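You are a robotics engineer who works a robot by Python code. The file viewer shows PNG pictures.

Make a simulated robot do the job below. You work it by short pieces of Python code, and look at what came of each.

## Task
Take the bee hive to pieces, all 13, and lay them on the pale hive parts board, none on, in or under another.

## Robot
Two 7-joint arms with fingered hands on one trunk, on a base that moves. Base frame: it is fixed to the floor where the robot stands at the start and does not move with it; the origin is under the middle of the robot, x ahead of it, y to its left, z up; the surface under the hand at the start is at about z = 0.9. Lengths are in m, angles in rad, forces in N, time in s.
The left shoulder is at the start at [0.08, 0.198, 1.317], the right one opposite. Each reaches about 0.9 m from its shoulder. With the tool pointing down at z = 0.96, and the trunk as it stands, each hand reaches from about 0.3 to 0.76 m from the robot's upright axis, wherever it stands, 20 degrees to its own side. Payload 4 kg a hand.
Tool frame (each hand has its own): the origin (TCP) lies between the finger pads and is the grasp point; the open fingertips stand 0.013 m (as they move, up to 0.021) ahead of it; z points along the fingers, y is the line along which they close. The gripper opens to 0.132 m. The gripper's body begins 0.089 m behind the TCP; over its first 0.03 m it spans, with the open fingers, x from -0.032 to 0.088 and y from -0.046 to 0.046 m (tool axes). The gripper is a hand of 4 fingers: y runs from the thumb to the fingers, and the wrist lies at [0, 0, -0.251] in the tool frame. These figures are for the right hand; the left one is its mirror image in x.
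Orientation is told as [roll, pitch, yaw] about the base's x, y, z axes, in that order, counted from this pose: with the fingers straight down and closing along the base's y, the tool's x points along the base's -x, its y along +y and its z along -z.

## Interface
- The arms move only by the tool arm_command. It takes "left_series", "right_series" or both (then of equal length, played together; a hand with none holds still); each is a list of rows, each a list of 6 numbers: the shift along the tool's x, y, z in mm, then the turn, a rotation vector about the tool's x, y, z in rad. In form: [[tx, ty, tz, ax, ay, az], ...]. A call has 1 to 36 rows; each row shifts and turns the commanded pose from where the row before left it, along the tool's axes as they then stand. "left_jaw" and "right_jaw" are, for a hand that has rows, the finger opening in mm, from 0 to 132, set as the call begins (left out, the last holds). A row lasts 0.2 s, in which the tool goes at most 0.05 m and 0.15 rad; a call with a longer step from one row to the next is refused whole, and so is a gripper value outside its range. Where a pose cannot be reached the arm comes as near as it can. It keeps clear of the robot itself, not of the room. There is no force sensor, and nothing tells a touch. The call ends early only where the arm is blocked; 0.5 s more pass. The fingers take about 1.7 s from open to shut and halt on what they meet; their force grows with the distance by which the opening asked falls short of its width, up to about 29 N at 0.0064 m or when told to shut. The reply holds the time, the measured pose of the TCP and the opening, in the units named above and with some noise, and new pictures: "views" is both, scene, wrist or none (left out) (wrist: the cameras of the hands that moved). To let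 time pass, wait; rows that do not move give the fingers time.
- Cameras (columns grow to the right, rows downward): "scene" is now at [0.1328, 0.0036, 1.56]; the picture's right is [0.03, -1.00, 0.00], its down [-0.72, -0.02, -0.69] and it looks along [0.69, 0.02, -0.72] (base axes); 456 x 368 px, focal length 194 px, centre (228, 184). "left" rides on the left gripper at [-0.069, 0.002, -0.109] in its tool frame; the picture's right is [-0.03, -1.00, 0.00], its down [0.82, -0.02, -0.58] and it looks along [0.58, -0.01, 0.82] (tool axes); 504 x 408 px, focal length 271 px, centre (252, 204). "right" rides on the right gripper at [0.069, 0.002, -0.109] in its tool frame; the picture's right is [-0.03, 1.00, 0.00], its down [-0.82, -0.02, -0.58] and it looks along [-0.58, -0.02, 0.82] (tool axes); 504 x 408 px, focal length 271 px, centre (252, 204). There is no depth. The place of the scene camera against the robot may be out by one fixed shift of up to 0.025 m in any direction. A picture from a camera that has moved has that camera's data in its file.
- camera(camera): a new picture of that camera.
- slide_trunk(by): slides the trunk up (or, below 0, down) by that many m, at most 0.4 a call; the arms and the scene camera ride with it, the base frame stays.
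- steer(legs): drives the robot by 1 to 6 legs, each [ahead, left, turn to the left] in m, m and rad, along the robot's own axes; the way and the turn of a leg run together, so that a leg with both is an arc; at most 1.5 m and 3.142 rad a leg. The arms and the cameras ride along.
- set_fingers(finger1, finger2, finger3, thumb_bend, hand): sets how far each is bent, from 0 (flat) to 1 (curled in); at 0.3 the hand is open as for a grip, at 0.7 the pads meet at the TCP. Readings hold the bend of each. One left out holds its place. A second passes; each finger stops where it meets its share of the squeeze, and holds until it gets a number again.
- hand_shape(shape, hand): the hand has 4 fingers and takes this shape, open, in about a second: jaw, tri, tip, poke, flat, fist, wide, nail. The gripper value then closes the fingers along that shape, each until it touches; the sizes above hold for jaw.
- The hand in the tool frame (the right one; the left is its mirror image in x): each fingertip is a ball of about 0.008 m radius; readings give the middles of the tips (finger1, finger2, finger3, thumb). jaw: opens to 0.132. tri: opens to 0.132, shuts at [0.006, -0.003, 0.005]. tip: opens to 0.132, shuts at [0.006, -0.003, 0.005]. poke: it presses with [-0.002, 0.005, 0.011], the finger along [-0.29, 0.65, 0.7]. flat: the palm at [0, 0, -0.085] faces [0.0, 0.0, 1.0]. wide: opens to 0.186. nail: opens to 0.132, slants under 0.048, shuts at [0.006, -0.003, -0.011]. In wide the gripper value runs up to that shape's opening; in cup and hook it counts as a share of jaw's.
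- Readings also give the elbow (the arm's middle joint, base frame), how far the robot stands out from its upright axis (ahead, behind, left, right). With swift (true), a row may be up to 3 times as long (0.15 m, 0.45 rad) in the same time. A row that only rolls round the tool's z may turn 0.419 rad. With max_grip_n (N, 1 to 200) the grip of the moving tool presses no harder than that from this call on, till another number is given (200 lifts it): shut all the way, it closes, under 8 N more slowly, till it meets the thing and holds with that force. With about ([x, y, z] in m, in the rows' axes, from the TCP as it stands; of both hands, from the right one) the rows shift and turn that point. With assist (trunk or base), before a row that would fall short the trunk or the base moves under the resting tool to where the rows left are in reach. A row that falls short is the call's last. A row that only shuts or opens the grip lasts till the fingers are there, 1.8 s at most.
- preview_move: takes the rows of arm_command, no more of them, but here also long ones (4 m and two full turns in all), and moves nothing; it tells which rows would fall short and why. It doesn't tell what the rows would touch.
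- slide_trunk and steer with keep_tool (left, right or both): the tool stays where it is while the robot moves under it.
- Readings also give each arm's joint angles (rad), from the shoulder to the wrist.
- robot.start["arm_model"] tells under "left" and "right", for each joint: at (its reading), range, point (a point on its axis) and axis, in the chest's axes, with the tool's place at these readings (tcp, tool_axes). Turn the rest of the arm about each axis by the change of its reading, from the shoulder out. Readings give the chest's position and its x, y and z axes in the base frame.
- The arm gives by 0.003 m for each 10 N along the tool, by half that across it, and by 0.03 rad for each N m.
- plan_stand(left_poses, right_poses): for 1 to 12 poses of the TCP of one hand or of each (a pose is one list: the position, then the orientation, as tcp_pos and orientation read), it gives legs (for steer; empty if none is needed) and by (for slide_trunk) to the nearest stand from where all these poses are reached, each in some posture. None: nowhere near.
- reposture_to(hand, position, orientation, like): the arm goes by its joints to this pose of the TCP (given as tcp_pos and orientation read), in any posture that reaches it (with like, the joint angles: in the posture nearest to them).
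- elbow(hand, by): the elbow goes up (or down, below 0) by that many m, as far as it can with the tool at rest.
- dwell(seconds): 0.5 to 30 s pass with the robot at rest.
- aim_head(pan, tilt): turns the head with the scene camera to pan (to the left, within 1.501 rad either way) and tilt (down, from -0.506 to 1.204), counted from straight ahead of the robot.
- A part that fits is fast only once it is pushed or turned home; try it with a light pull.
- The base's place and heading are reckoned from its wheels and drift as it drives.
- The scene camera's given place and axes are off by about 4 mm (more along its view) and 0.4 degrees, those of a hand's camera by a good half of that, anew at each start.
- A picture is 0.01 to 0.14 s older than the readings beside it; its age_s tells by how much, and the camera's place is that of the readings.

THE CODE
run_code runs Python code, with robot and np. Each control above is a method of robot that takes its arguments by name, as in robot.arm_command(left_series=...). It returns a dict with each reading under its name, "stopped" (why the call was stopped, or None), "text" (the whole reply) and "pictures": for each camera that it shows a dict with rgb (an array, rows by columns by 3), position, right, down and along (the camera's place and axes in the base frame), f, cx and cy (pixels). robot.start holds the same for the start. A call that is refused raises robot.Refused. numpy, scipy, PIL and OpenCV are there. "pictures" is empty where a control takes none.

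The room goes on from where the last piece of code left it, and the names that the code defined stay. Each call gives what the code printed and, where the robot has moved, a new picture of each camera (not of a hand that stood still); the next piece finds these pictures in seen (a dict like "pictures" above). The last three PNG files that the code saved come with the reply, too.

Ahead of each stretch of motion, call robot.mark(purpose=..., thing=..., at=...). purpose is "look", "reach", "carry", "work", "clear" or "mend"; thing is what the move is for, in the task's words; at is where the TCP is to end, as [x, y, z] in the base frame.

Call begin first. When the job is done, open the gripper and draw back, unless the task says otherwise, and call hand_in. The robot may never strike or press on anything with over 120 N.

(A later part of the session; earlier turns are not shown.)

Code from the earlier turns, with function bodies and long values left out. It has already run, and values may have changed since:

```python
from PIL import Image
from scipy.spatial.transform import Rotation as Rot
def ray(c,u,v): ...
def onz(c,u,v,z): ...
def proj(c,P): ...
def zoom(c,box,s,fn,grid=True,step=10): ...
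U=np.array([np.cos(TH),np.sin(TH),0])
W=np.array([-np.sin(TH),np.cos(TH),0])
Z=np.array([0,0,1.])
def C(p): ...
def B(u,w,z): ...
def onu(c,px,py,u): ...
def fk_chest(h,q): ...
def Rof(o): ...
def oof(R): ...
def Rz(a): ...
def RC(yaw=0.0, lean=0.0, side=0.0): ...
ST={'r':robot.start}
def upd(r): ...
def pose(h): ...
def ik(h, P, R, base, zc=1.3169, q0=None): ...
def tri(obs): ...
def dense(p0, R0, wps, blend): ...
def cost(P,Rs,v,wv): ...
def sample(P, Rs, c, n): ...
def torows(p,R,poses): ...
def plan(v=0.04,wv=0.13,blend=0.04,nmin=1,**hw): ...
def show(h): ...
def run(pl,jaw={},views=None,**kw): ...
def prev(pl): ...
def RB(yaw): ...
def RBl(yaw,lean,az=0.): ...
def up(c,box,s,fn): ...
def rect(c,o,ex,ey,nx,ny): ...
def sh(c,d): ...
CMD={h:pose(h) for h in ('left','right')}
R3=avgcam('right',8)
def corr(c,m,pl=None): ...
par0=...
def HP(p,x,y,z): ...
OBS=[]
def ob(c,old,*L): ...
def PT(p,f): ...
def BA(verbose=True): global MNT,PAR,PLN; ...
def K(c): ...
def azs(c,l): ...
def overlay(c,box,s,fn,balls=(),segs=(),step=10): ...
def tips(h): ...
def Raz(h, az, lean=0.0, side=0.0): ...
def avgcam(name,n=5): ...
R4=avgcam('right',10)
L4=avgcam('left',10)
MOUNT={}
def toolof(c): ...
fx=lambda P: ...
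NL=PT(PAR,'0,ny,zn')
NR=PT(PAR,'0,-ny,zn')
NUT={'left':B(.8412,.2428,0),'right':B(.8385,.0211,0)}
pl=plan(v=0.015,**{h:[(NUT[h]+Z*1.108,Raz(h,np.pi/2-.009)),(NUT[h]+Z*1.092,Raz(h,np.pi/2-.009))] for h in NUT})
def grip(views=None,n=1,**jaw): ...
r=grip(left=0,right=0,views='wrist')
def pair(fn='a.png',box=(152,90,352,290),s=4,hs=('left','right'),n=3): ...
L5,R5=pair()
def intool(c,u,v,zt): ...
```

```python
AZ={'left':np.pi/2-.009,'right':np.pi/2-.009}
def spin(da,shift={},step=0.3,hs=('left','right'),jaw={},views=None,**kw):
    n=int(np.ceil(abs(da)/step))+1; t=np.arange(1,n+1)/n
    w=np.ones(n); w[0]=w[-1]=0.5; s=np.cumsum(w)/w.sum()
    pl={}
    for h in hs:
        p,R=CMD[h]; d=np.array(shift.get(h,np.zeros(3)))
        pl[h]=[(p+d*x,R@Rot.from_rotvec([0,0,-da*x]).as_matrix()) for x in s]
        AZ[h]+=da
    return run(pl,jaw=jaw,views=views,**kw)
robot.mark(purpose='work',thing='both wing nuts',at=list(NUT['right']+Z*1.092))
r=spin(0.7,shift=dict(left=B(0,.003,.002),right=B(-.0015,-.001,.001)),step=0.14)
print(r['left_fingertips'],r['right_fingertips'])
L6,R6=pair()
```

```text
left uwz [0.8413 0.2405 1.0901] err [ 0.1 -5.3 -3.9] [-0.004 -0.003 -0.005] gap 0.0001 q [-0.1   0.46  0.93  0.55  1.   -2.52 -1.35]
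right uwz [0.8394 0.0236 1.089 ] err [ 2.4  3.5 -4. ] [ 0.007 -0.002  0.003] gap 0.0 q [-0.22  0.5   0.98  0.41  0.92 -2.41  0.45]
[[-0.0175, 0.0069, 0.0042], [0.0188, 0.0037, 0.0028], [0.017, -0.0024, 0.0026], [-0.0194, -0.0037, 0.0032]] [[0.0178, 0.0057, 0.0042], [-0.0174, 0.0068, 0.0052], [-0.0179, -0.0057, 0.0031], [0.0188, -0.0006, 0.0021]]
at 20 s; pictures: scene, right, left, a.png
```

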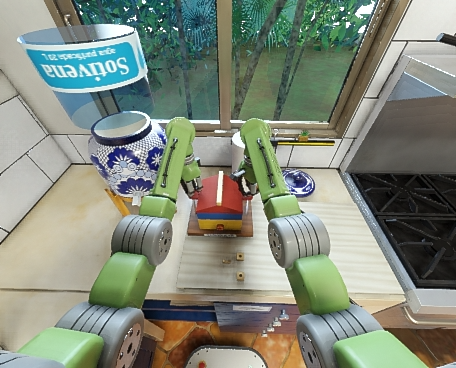

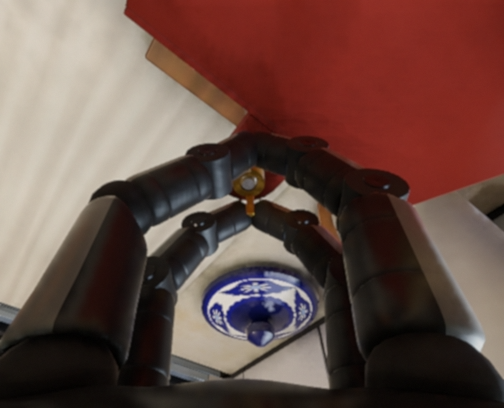

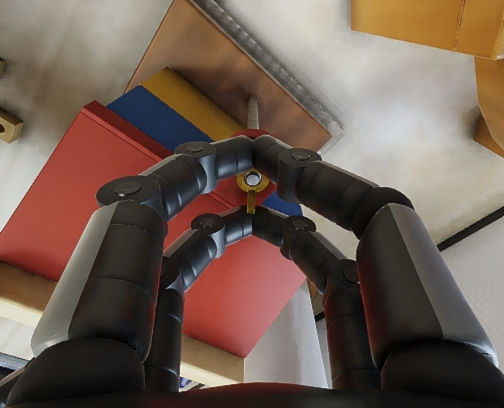

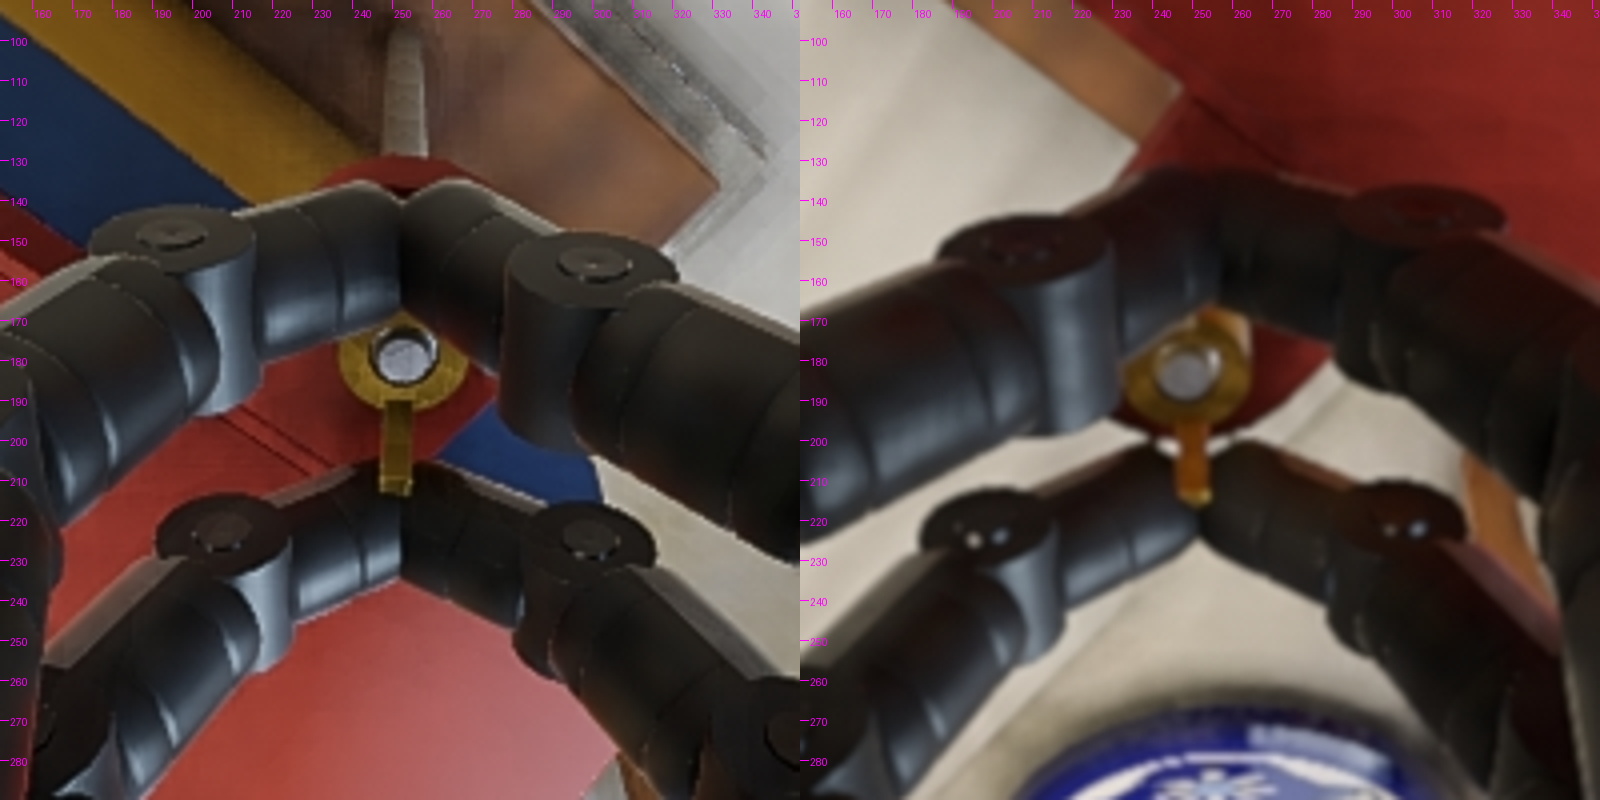

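```python
OFF={'left':np.array([-.003,0,0]),'right':np.array([-.001,-.0015,0])}
def spin(da,shift={},step=0.3,hs=('left','right'),jaw={},views=None,off=None,**kw):
    off=OFF if off is None else off
    n=int(np.ceil(abs(da)/step))+1
    w=np.ones(n); w[0]=w[-1]=0.5; s=np.cumsum(w)/w.sum()
    pl={}
    for h in hs:
        p,R=CMD[h]; d=np.array(shift.get(h,np.zeros(3))); o=off.get(h,np.zeros(3)); ax=p+R@o
        Q=[R@Rot.from_rotvec([0,0,-da*x]).as_matrix() for x in s]
        pl[h]=[(ax-q@o+d*x,q) for x,q in zip(s,Q)]
        AZ[h]+=da
    return run(pl,jaw=jaw,views=views,**kw)
try:
    r=spin(np.pi-0.7,shift=dict(left=B(0,0,.0005),right=B(0,0,.0005)),step=0.3)
except robot.Refused as e:
    print('refused',e); AZ={h:np.pi/2-.009+.7 for h in AZ}
print(r['left_fingertips'],r['right_fingertips'])
L7,R7=pair()
```

```text
left uwz [0.8376 0.2462 1.0895] err [-1.7 -4.9 -5. ] [ 0.003  0.    -0.003] gap 0.0001 q [-0.09  0.44  1.21  0.18  0.85 -2.31  0.93]
right uwz [0.8358 0.0206 1.09  ] err [ 0.8  3.2 -3.5] [0.003 0.    0.003] gap 0.0 q [-0.22  0.54  0.78  0.68  1.11 -2.65 -1.81]
[[-0.0175, 0.0069, 0.0042], [0.0188, 0.0037, 0.0028], [0.0177, -0.0017, 0.0017], [-0.0182, -0.0041, 0.0021]] [[0.0182, 0.0048, 0.0038], [-0.0176, 0.0065, 0.0039], [-0.0179, -0.0057, 0.0031], [0.0188, -0.0006, 0.0021]]
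at 23 s; pictures: scene, right, left, a.png
```

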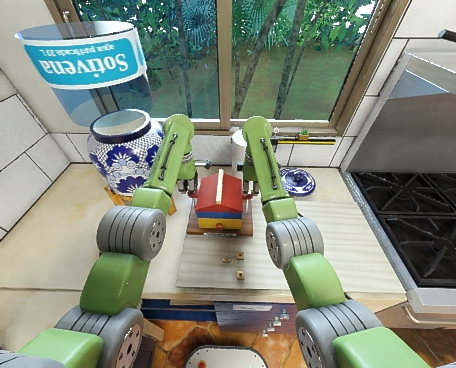

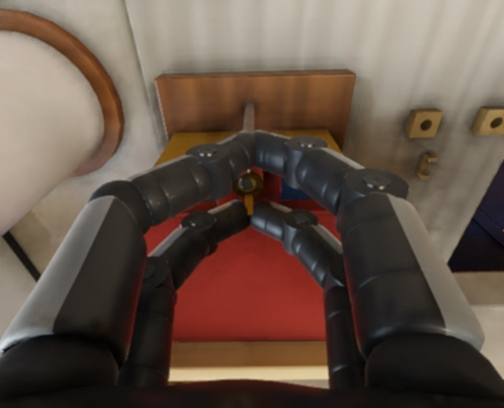

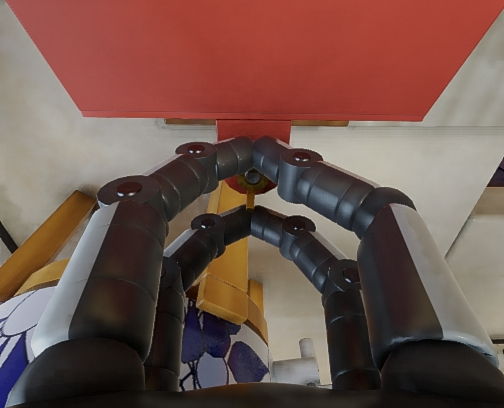

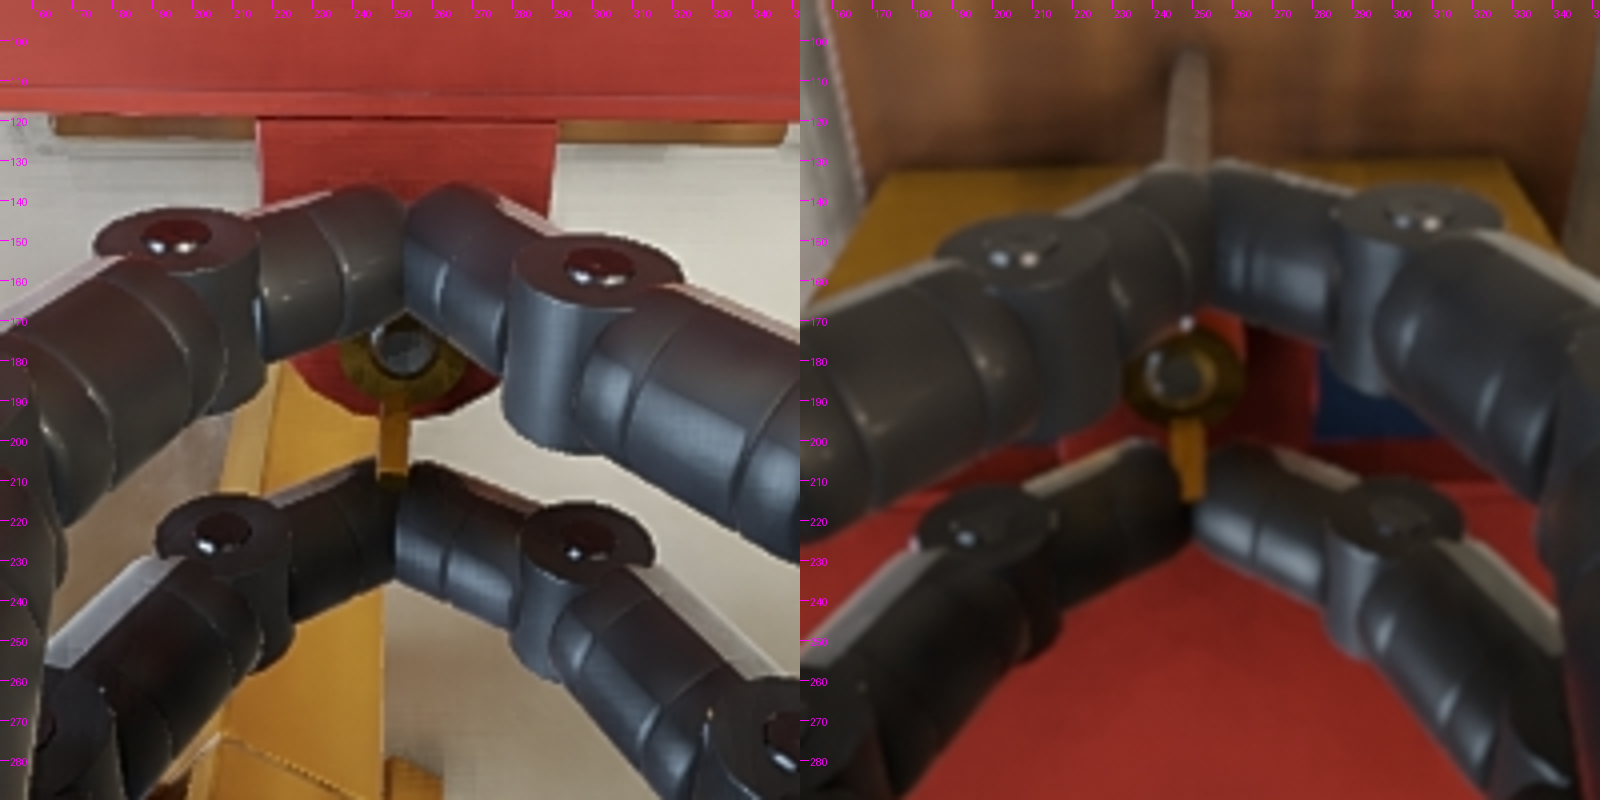

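```python
for h,d in (('left',(-.0005,-.0047,-.004)),('right',(.0016,.0026,-.003))): CMD[h]=(CMD[h][0]+B(*d),CMD[h][1])
NUT={'left':B(.8398,.2422,0),'right':B(.8386,.0216,0)}
def spinplan(h,da,p1,step=0.38,lead=0):
    n=int(np.ceil(abs(da)/step))+1
    w=np.ones(n); w[0]=w[-1]=0.5; s=np.cumsum(w)/w.sum(); p,R=CMD[h]
    AZ[h]+=da
    return [(p,R)]*lead+[(p+(p1-p)*min(1,2*x),R@Rot.from_rotvec([0,0,-da*x]).as_matrix()) for x in s]
robot.mark(purpose='work',thing='both wing nuts',at=list(NUT['right']+Z*1.092))
pl={h:spinplan(h,-np.pi,NUT[h]+Z*1.0915,step=0.35,lead=2) for h in NUT}
t0=ST['r']['time_s']; r=run(pl,jaw=dict(left=26,right=26)); print(r['time_s']-t0)
L8,R8=pair(box=(212,140,292,230),s=10,n=6)
```

```text
left uwz [0.8404 0.2436 1.0945] err [0.6 1.4 3. ] [ 0.004  0.003 -0.006] gap 0.0268 q [-0.09  0.5   0.92  0.58  1.09 -2.63 -1.97]
right uwz [0.8368 0.0191 1.0945] err [-1.8 -2.5  3. ] [-0.001 -0.008 -0.001] gap 0.0265 q [-0.22  0.52  1.12  0.22  0.86 -2.34  1.1 ]
3.8999999999999986
at 26 s; pictures: scene, right, left, a.png
```

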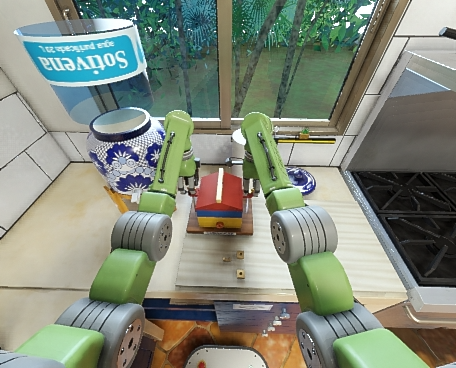

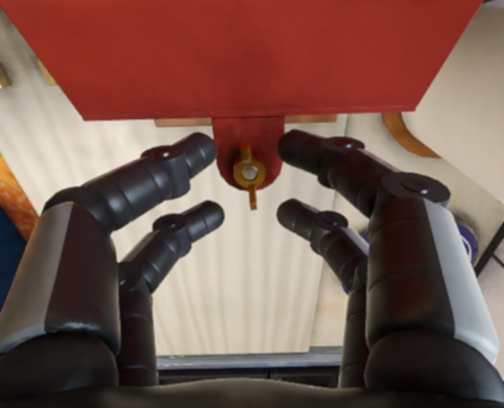

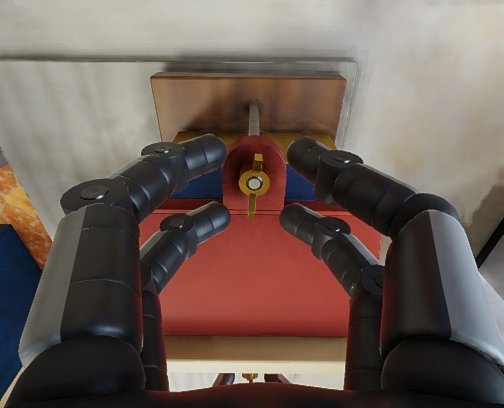

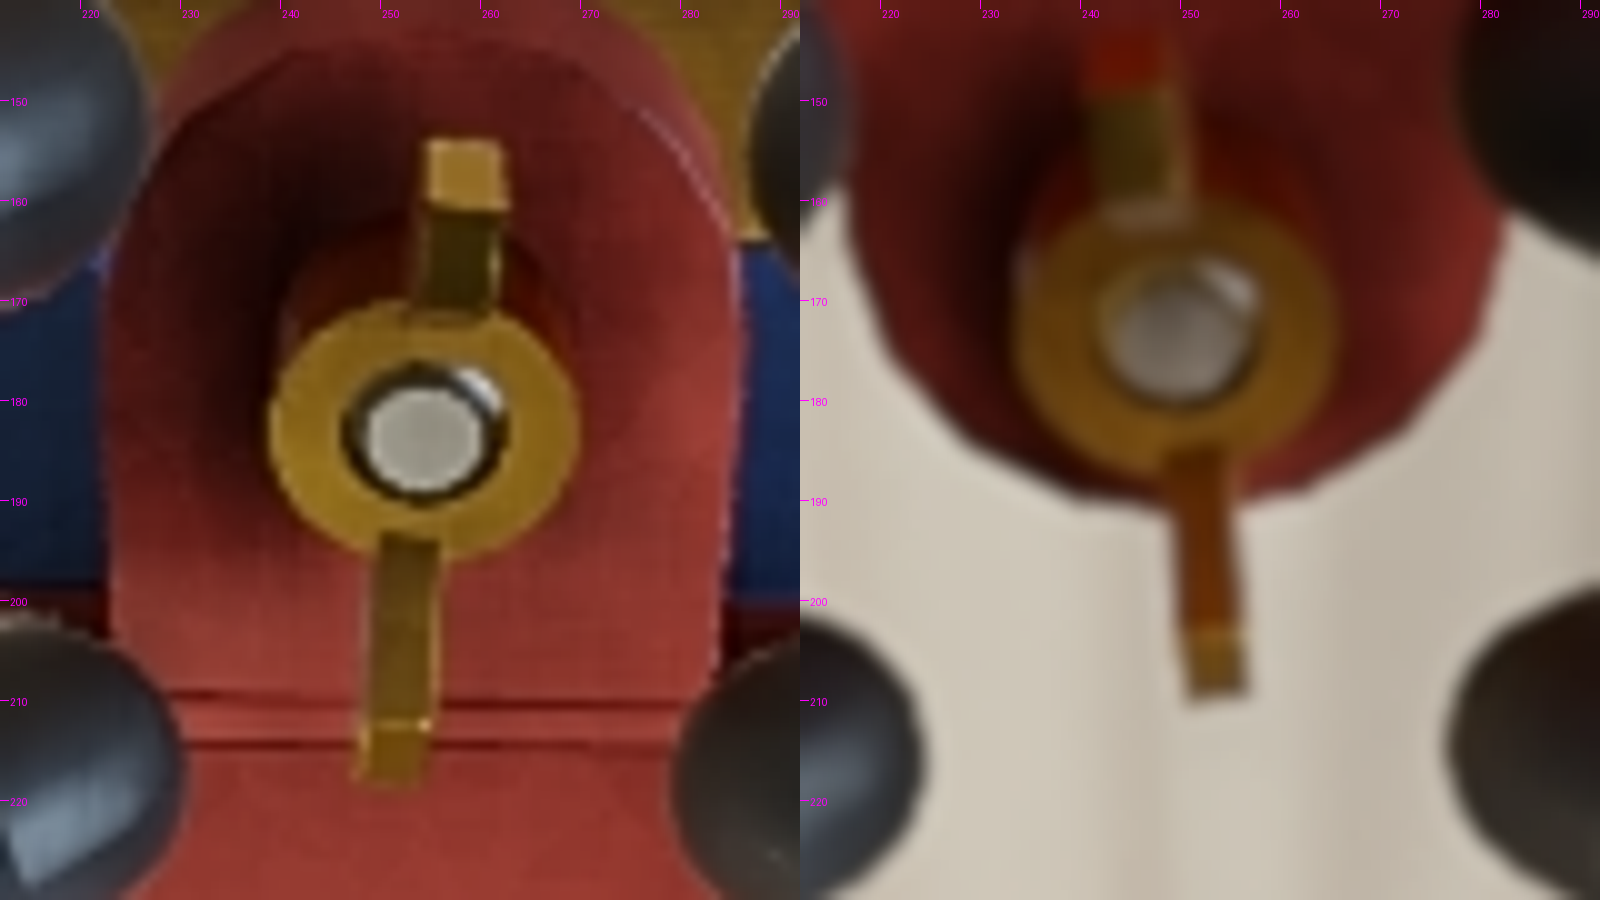

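```python
def ortho(c,z,cen,half=(0.03,0.035),res=0.0001):
    n=int(2*half[0]/res); m=int(2*half[1]/res)
    return rect(K(c),B(cen[0]+half[0],cen[1]+half[1],z),-W*res,-U*res,m,n)
def grid(ims,fn,nx):
    rows=[np.hstack(ims[i:i+nx]) for i in range(0,len(ims),nx)]; Image.fromarray(np.vstack(rows)).save(fn)
grid([ortho(L4,1.0736,(.841,.2425)),ortho(L8,1.0736,(.841,.2425)),ortho(R4,1.0736,(.839,.021)),ortho(R8,1.0736,(.839,.021))],'a.png',2)
ims=[]
for c,b in ((L4,(236,85,276,135)),(L5,(234,85,274,135)),(L8,(234,88,274,138))):
    zoom(c,b,12,'b.png'); ims.append(np.array(Image.open('b.png')))
grid(ims,'b.png',3)
```

```text
at 26 s; pictures: a.png, b.png
```

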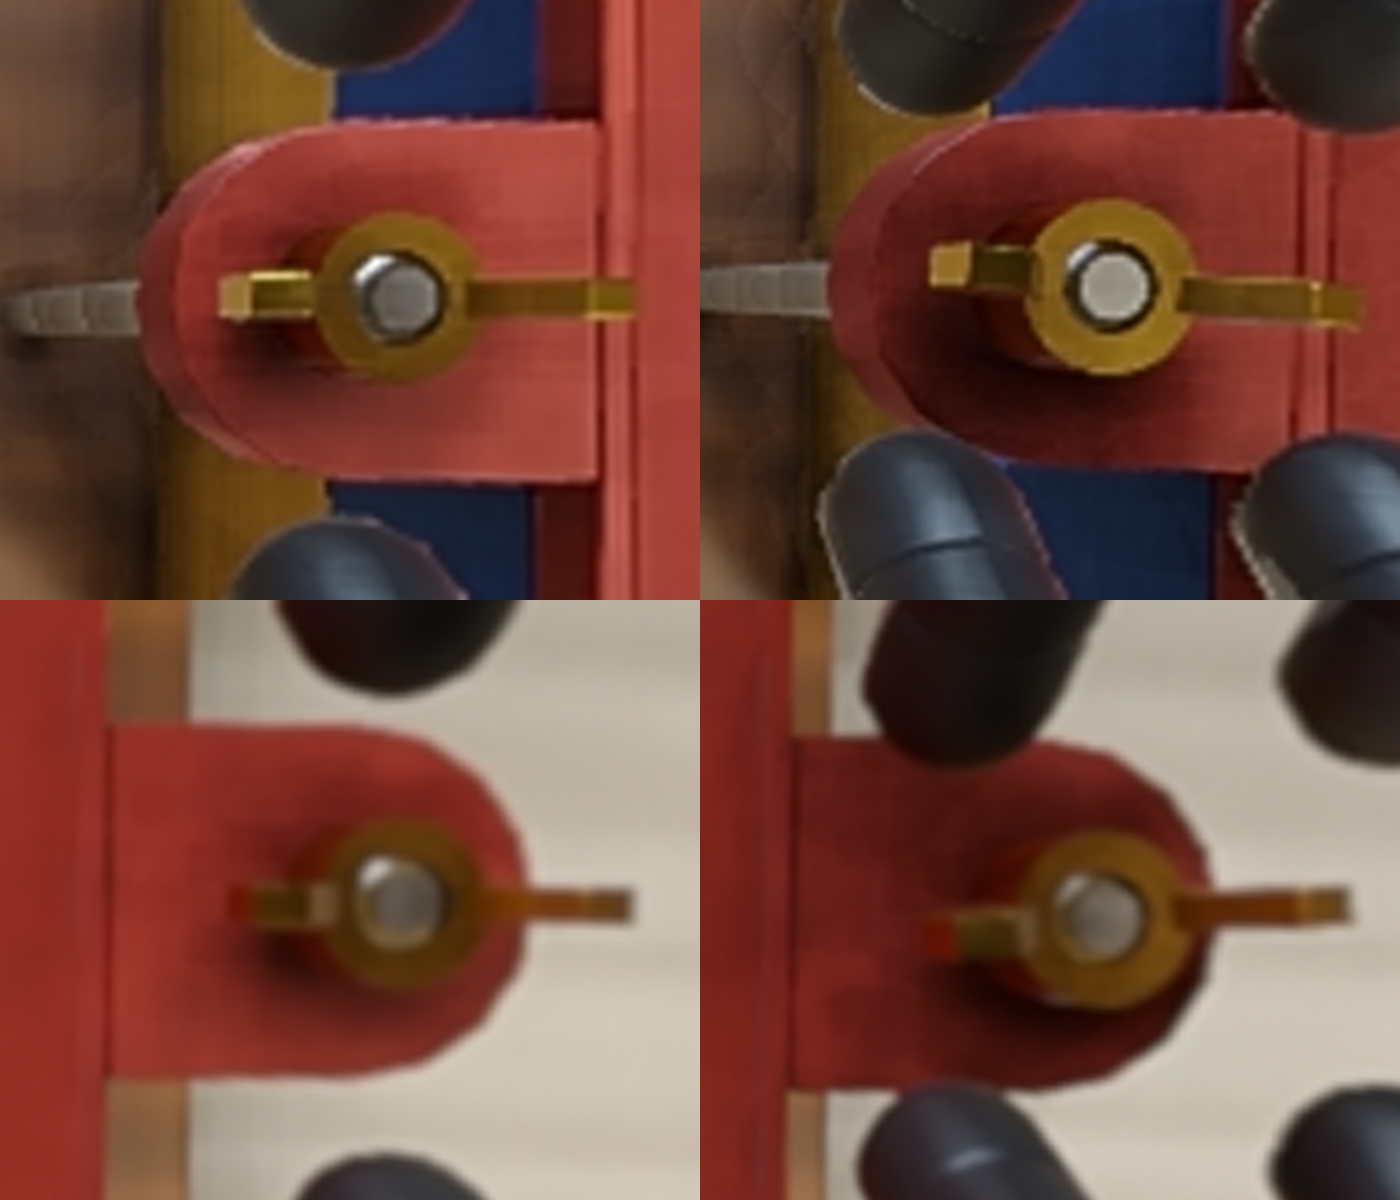

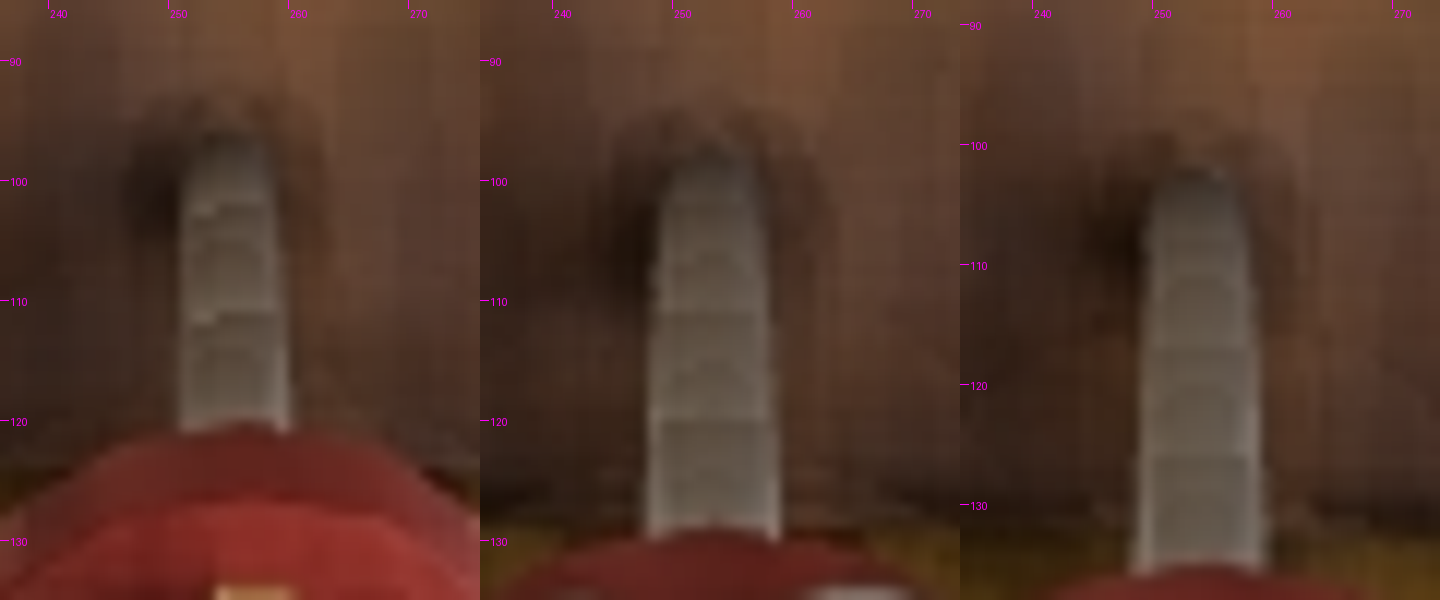

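```python
for c,px in ((L8,(254.5,183.2)),(R8,(249.5,173))):
    p,R=toolof(c); print(c['name'],C(p).round(4),C(CMD[c['name']][0]).round(4),(intool(c,*px,.0095)*1000).round(1),C(onz(K(c),*px,1.0843)).round(4))
def rowsz(*das):
    rows=[]
    for da in das:
        n=int(np.ceil(abs(da)/0.8)); rows+=[[0,0,0,0,0,-da/n]]*n
    return rows
for h,a in (('left',302),('right',247)):
    for d in (-10,0,10):
        r=robot.preview_move(**{h+'_series':rowsz(np.radians(a+d),-2*np.pi)}); print(h,a+d,r['text'][:200].split('\n')[0])
for a,b in ((150,238),(165,213),(195,206),(225,213)): print(C(onz(K(R3),a,b,.93)).round(3))
```

```text
left [0.8418 0.2452 1.095 ] [0.8398 0.2422 1.0915] [ 1.4 -0.5  9.5] [0.8423 0.2431 1.0843]
right [0.8377 0.0205 1.0947] [0.8386 0.0216 1.0915] [ 2.1 -0.5  9.5] [0.8373 0.0221 1.0843]
left 292 every row is in reach
left 302 every row is in reach
left 312 left hand would fall short: row 7 (row 7: joint 4, 7 at its end (1 is at the shoulder); short by 0.002 m and 0.175 rad; another posture of the arm reaches the last pose; with assist the robot looks fo
right 237 right hand would fall short: row 14 (row 14: joint 4, 7 at its end (1 is at the shoulder); short by 0.003 m and 0.14 rad; another posture of the arm reaches the last pose; with assist the robot looks 
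right 247 every row is in reach
right 257 every row is in reach
[ 1.065 -0.055  0.93 ]
[ 0.99  -0.048  0.93 ]
[ 0.955 -0.012  0.93 ]
[0.95  0.034 0.93 ]
at 26 s; pictures: scene
```

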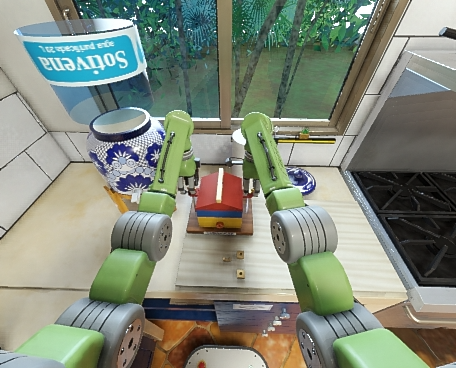

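```python
robot.mark(purpose='work',thing='both wing nuts',at=list(NUT['right']+Z*1.092))
AX={'left':CMD['left'][0]+B(.0003,-.0012,-.002),'right':CMD['right'][0]+B(-.0003,.002,-.002)}
def stroke(das,rise,lead=4,step=0.39):
    # close, then turn; both hands use the same number of rows
    n=int(np.ceil(max(abs(d) for d in das.values())/step))+1
    w=np.ones(n); w[0]=w[-1]=0.5; s=np.cumsum(w)/w.sum(); pl={}
    for h,da in das.items():
        p,R=CMD[h]; p0=AX[h].copy(); AX[h]=p0+Z*rise*da/(2*np.pi); AZ[h]+=da
        pl[h]=[(p0,R)]*lead+[(p0+(AX[h]-p0)*x,R@Rot.from_rotvec([0,0,-da*x]).as_matrix()) for x in s]
    return pl
t0=ST['r']['time_s']
r=run({h:[(AX[h],CMD[h][1])] for h in AX})
r=grip(left=0,right=0)
print(r['left_fingertips'],r['right_fingertips'])
r=run(stroke(dict(left=np.radians(297),right=np.radians(252)),0.0015,lead=0)); print(r['time_s']-t0)
print(r['left_fingertips'],r['right_fingertips'])
L9,R9=pair(box=(212,140,292,230),s=10,n=4)
```

```text
left uwz [0.8393 0.2436 1.0917] err [-0.8  2.6  2.2] [0.004 0.003 0.   ] gap 0.0268 q [-0.1   0.49  0.91  0.58  1.08 -2.63 -1.97]
right uwz [0.8362 0.0216 1.0903] err [-2.1 -2.   0.8] [-0.001 -0.007  0.006] gap 0.0265 q [-0.22  0.52  1.11  0.22  0.86 -2.33  1.09]
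left uwz [0.8388 0.2454 1.09  ] err [-1.3  4.4  0.5] [0.002 0.002 0.   ] gap 0.0023 q [-0.1   0.48  0.92  0.59  1.09 -2.63 -1.97]
right uwz [0.839  0.0226 1.0895] err [ 0.7 -1.   0. ] [ 0.001 -0.007  0.006] gap 0.0008 q [-0.22  0.52  1.11  0.22  0.86 -2.33  1.09]
[[-0.0177, 0.0029, 0.0029], [0.0183, 0.0087, 0.0039], [0.0186, -0.0035, 0.0034], [-0.02, -0.0026, 0.0015]] [[0.018, 0.0037, 0.0034], [-0.0176, 0.0064, 0.0043], [-0.0178, -0.0048, 0.0044], [0.0185, -0.0042, 0.0027]]
left uwz [0.8418 0.2437 1.092 ] err [1.7 2.7 1.3] [ 0.002  0.002 -0.005] gap 0.0023 q [-0.1   0.53  1.28  0.02  0.84 -2.31  2.97]
right uwz [0.839  0.021  1.0909] err [ 0.7 -2.6  0.4] [ 0.003 -0.006  0.007] gap 0.0009 q [-0.22  0.57  0.83  0.65  1.22 -2.78 -2.96]
6.899999999999999
[[-0.0177, 0.0029, 0.0029], [0.0183, 0.0087, 0.0039], [0.0186, -0.0035, 0.0034], [-0.02, -0.0026, 0.0015]] [[0.018, 0.0037, 0.0034], [-0.0176, 0.0064, 0.0043], [-0.0178, -0.0048, 0.0044], [0.0206, -0.0036, 0.0029]]
at 33 s; pictures: scene, right, left, a.png
```

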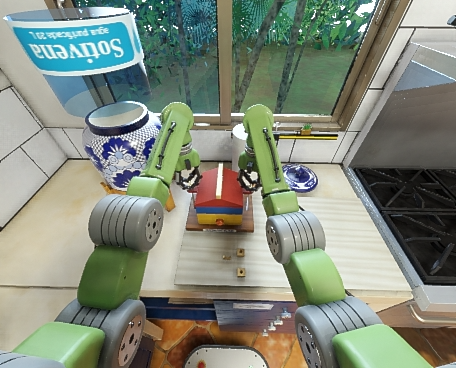

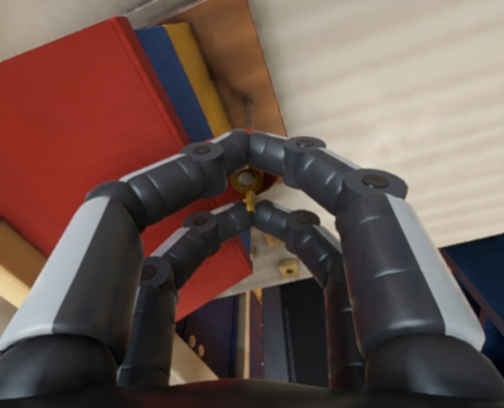

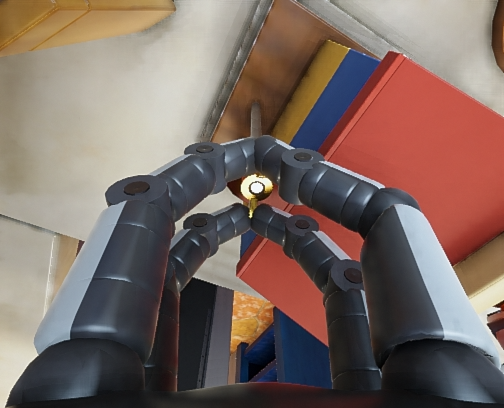

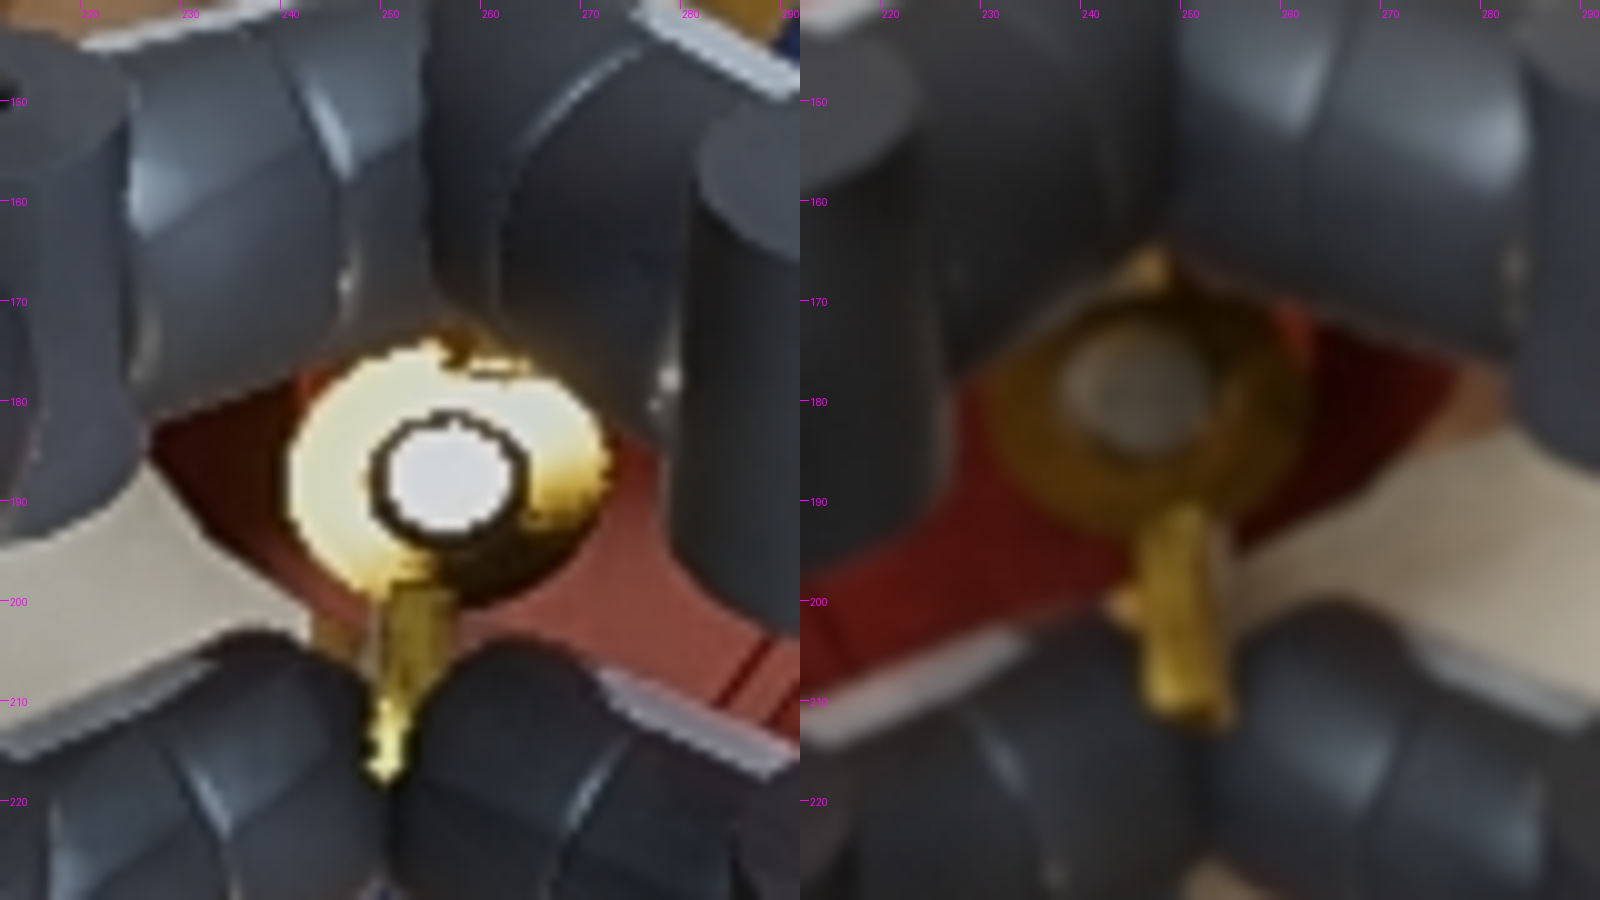

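```python
def back(hs=('left','right'),da=-2*np.pi,lead=2,step=0.4,gap=26):
    n=int(np.ceil(abs(da)/step))+1
    w=np.ones(n); w[0]=w[-1]=0.5; s=np.cumsum(w)/w.sum(); pl={}
    for h in hs:
        p,R=CMD[h]; AZ[h]+=da
        pl[h]=[(p,R)]*lead+[(p+(AX[h]-p)*min(1,2*x),R@Rot.from_rotvec([0,0,-da*x]).as_matrix()) for x in s]
    return run(pl,jaw={h:gap for h in hs})
AX['left']+=B(0,-.001,0); AX['right']+=B(0,.001,0)
r=back()
L10,R10=pair(box=(212,140,292,230),s=10,n=6)
def orth2(c,z,N,half=.035,res=.0001):
    # top view turned so that the camera's side is on the left
    k=K(c); d=N-k['position']; d[2]=0; d/=np.linalg.norm(d); e=np.cross(d,Z); n=int(2*half/res)
    return rect(k,np.array([N[0],N[1],z])-d*half-e*half,d*res,e*res,n,n)
grid([orth2(L8,1.0736,NUT['left']),orth2(L10,1.0736,NUT['left']),orth2(R8,1.0736,NUT['right']),orth2(R10,1.0736,NUT['right'])],'b.png',2)
```

```text
left uwz [0.8404 0.2421 1.0915] err [0.3 2.1 0.8] [-0.001  0.003 -0.002] gap 0.0274 q [-0.1   0.53  0.91  0.59  1.21 -2.76 -2.95]
right uwz [0.8376 0.0245 1.092 ] err [-0.7 -0.1  1.5] [ 0.002 -0.001  0.003] gap 0.0256 q [-0.22  0.57  1.14  0.16  0.9  -2.38  3.01]
at 39 s; pictures: scene, right, left, a.png, b.png
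```

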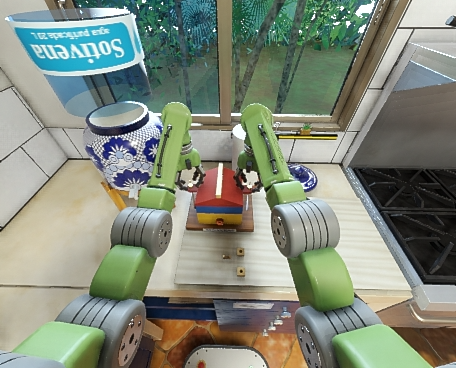

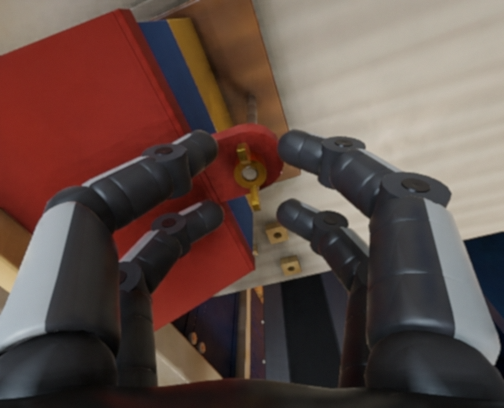

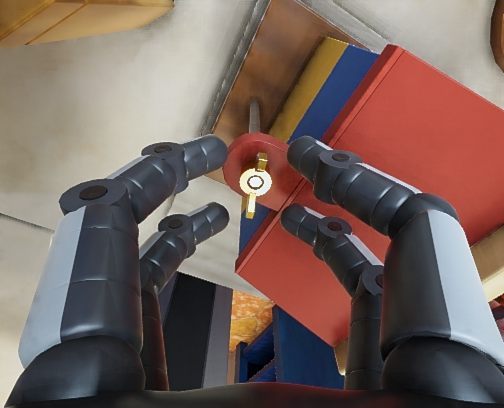

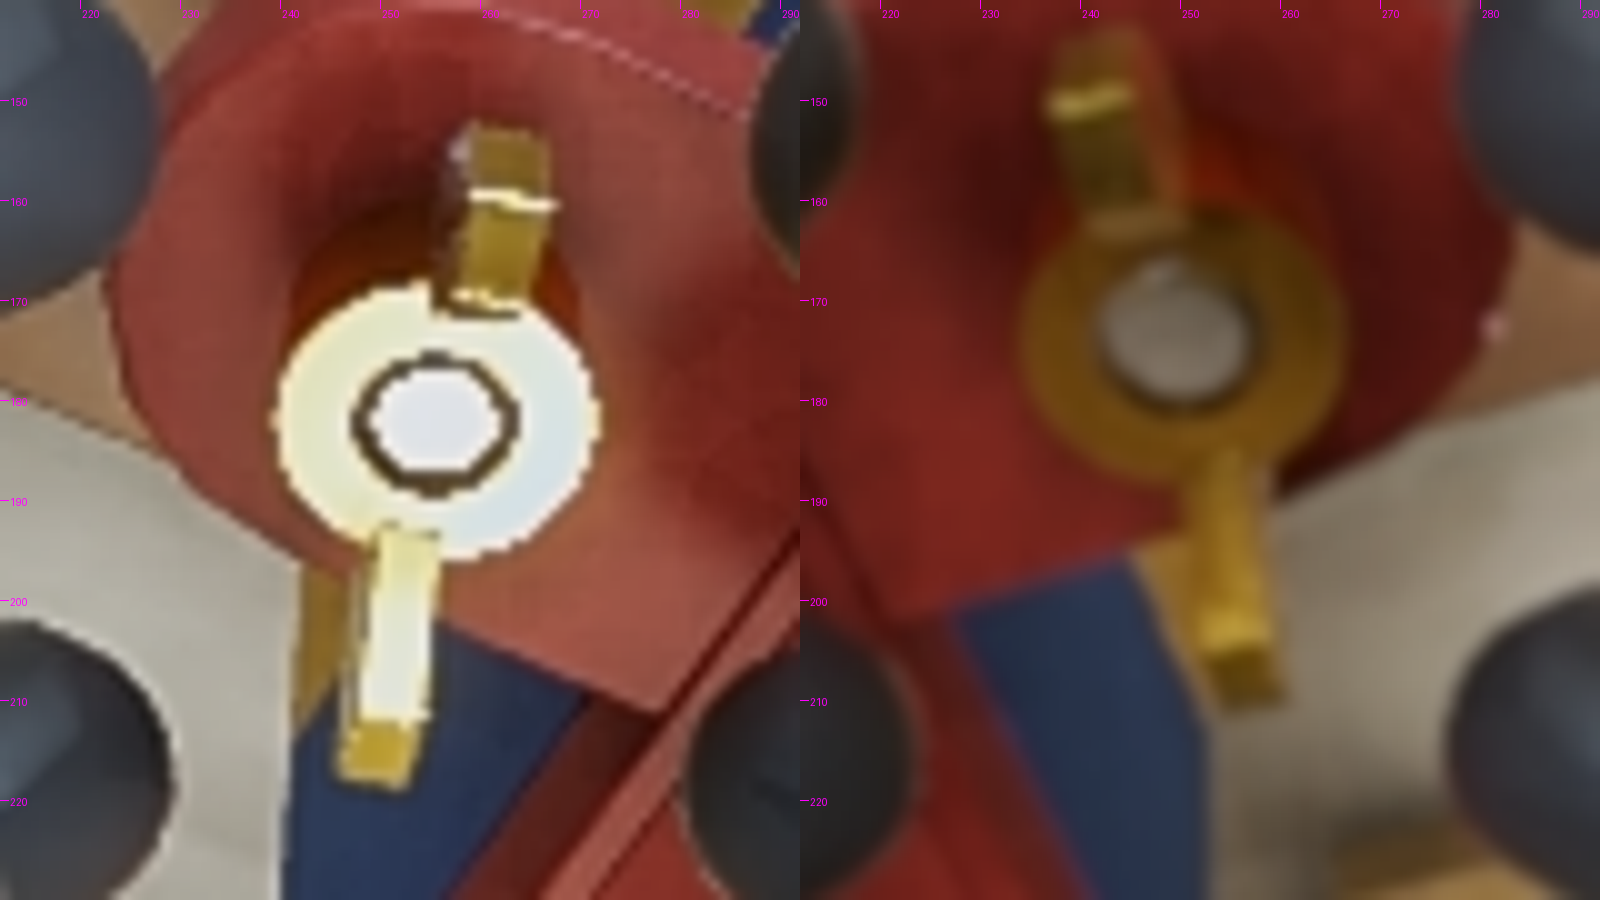

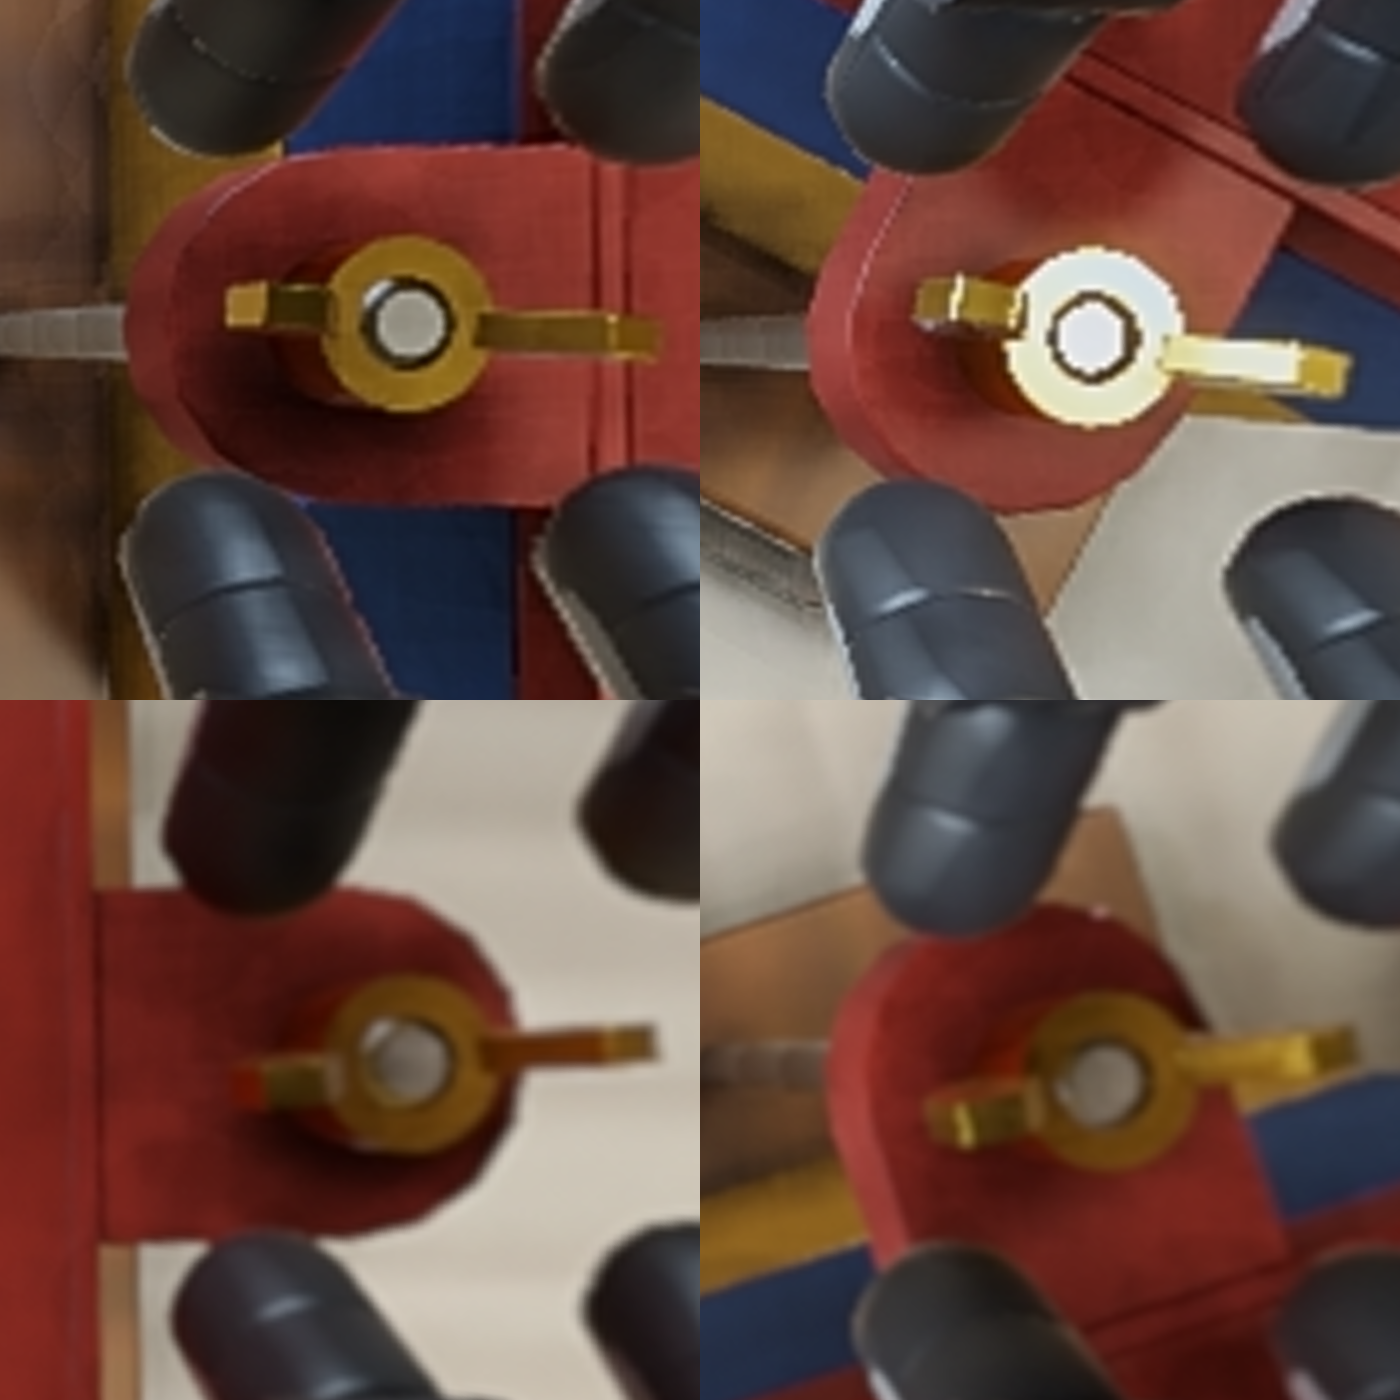

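```python
AX['left']=AX['left']+CMD['left'][1]@np.array([0,-.001,0])
pl={'left':[(AX['left'],CMD['left'][1])],'right':[(AX['right'],CMD['right'][1]@Rot.from_rotvec([0,0,-.1]).as_matrix())]}; AZ['right']+=.1
r=run(pl,jaw=dict(left=0,right=0))
r=grip(left=0,right=0)
print(r['left_fingertips'],r['right_fingertips'])
L11,R11=pair(box=(212,140,292,230),s=10,n=4,fn='b.png')
r=run(stroke(dict(left=2*np.pi,right=2*np.pi-.08),0.004,lead=0))
print(r['left_fingertips'],r['right_fingertips'])
L12,R12=pair(box=(212,140,292,230),s=10,n=4)
```

```text
left uwz [0.8414 0.2412 1.0926] err [0.9 2.1 1.9] [-0.001  0.003 -0.002] gap 0.0131 q [-0.1   0.54  0.91  0.59  1.2  -2.76 -2.95]
right uwz [0.8379 0.0241 1.0925] err [-0.4 -0.5  2. ] [0.001 0.001 0.001] gap 0.0083 q [-0.22  0.57  1.13  0.18  0.91 -2.4   2.92]
left uwz [0.8407 0.2407 1.093 ] err [0.2 1.6 2.3] [-0.002  0.002 -0.002] gap 0.0019 q [-0.1   0.54  0.91  0.59  1.2  -2.76 -2.95]
right uwz [0.8372 0.0233 1.0915] err [-1.1 -1.3  1. ] [0.001 0.001 0.001] gap 0.0008 q [-0.22  0.56  1.14  0.18  0.91 -2.4   2.92]
[[-0.0177, 0.0071, 0.0053], [0.0183, 0.0126, 0.0055], [0.0177, -0.0053, 0.0046], [-0.0191, -0.0096, 0.0048]] [[0.0186, 0.0061, 0.0039], [-0.0176, 0.0041, 0.0027], [-0.0173, -0.0031, 0.0029], [0.0187, -0.0075, 0.0048]]
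left uwz [0.8408 0.2409 1.0955] err [0.2 1.8 0.8] [ 0.002 -0.003 -0.004] gap 0.0012 q [-0.1   0.52  1.23  0.12  0.88 -2.37  3.02]
right uwz [0.8359 0.0227 1.094 ] err [-2.4 -1.9 -0.5] [ 0.006 -0.001  0.008] gap 0.0008 q [-0.22  0.57  0.84  0.62  1.18 -2.73 -3.01]
[[-0.0182, 0.0005, 0.0004], [0.018, 0.0078, 0.0037], [0.018, 0.0017, 0.0013], [-0.0196, -0.0052, 0.003]] [[0.0186, 0.0061, 0.0039], [-0.0182, 0.0038, 0.0031], [-0.018, -0.0014, 0.0019], [0.0177, -0.0069, 0.0043]]
at 45 s; pictures: scene, right, left, b.png, a.png
```

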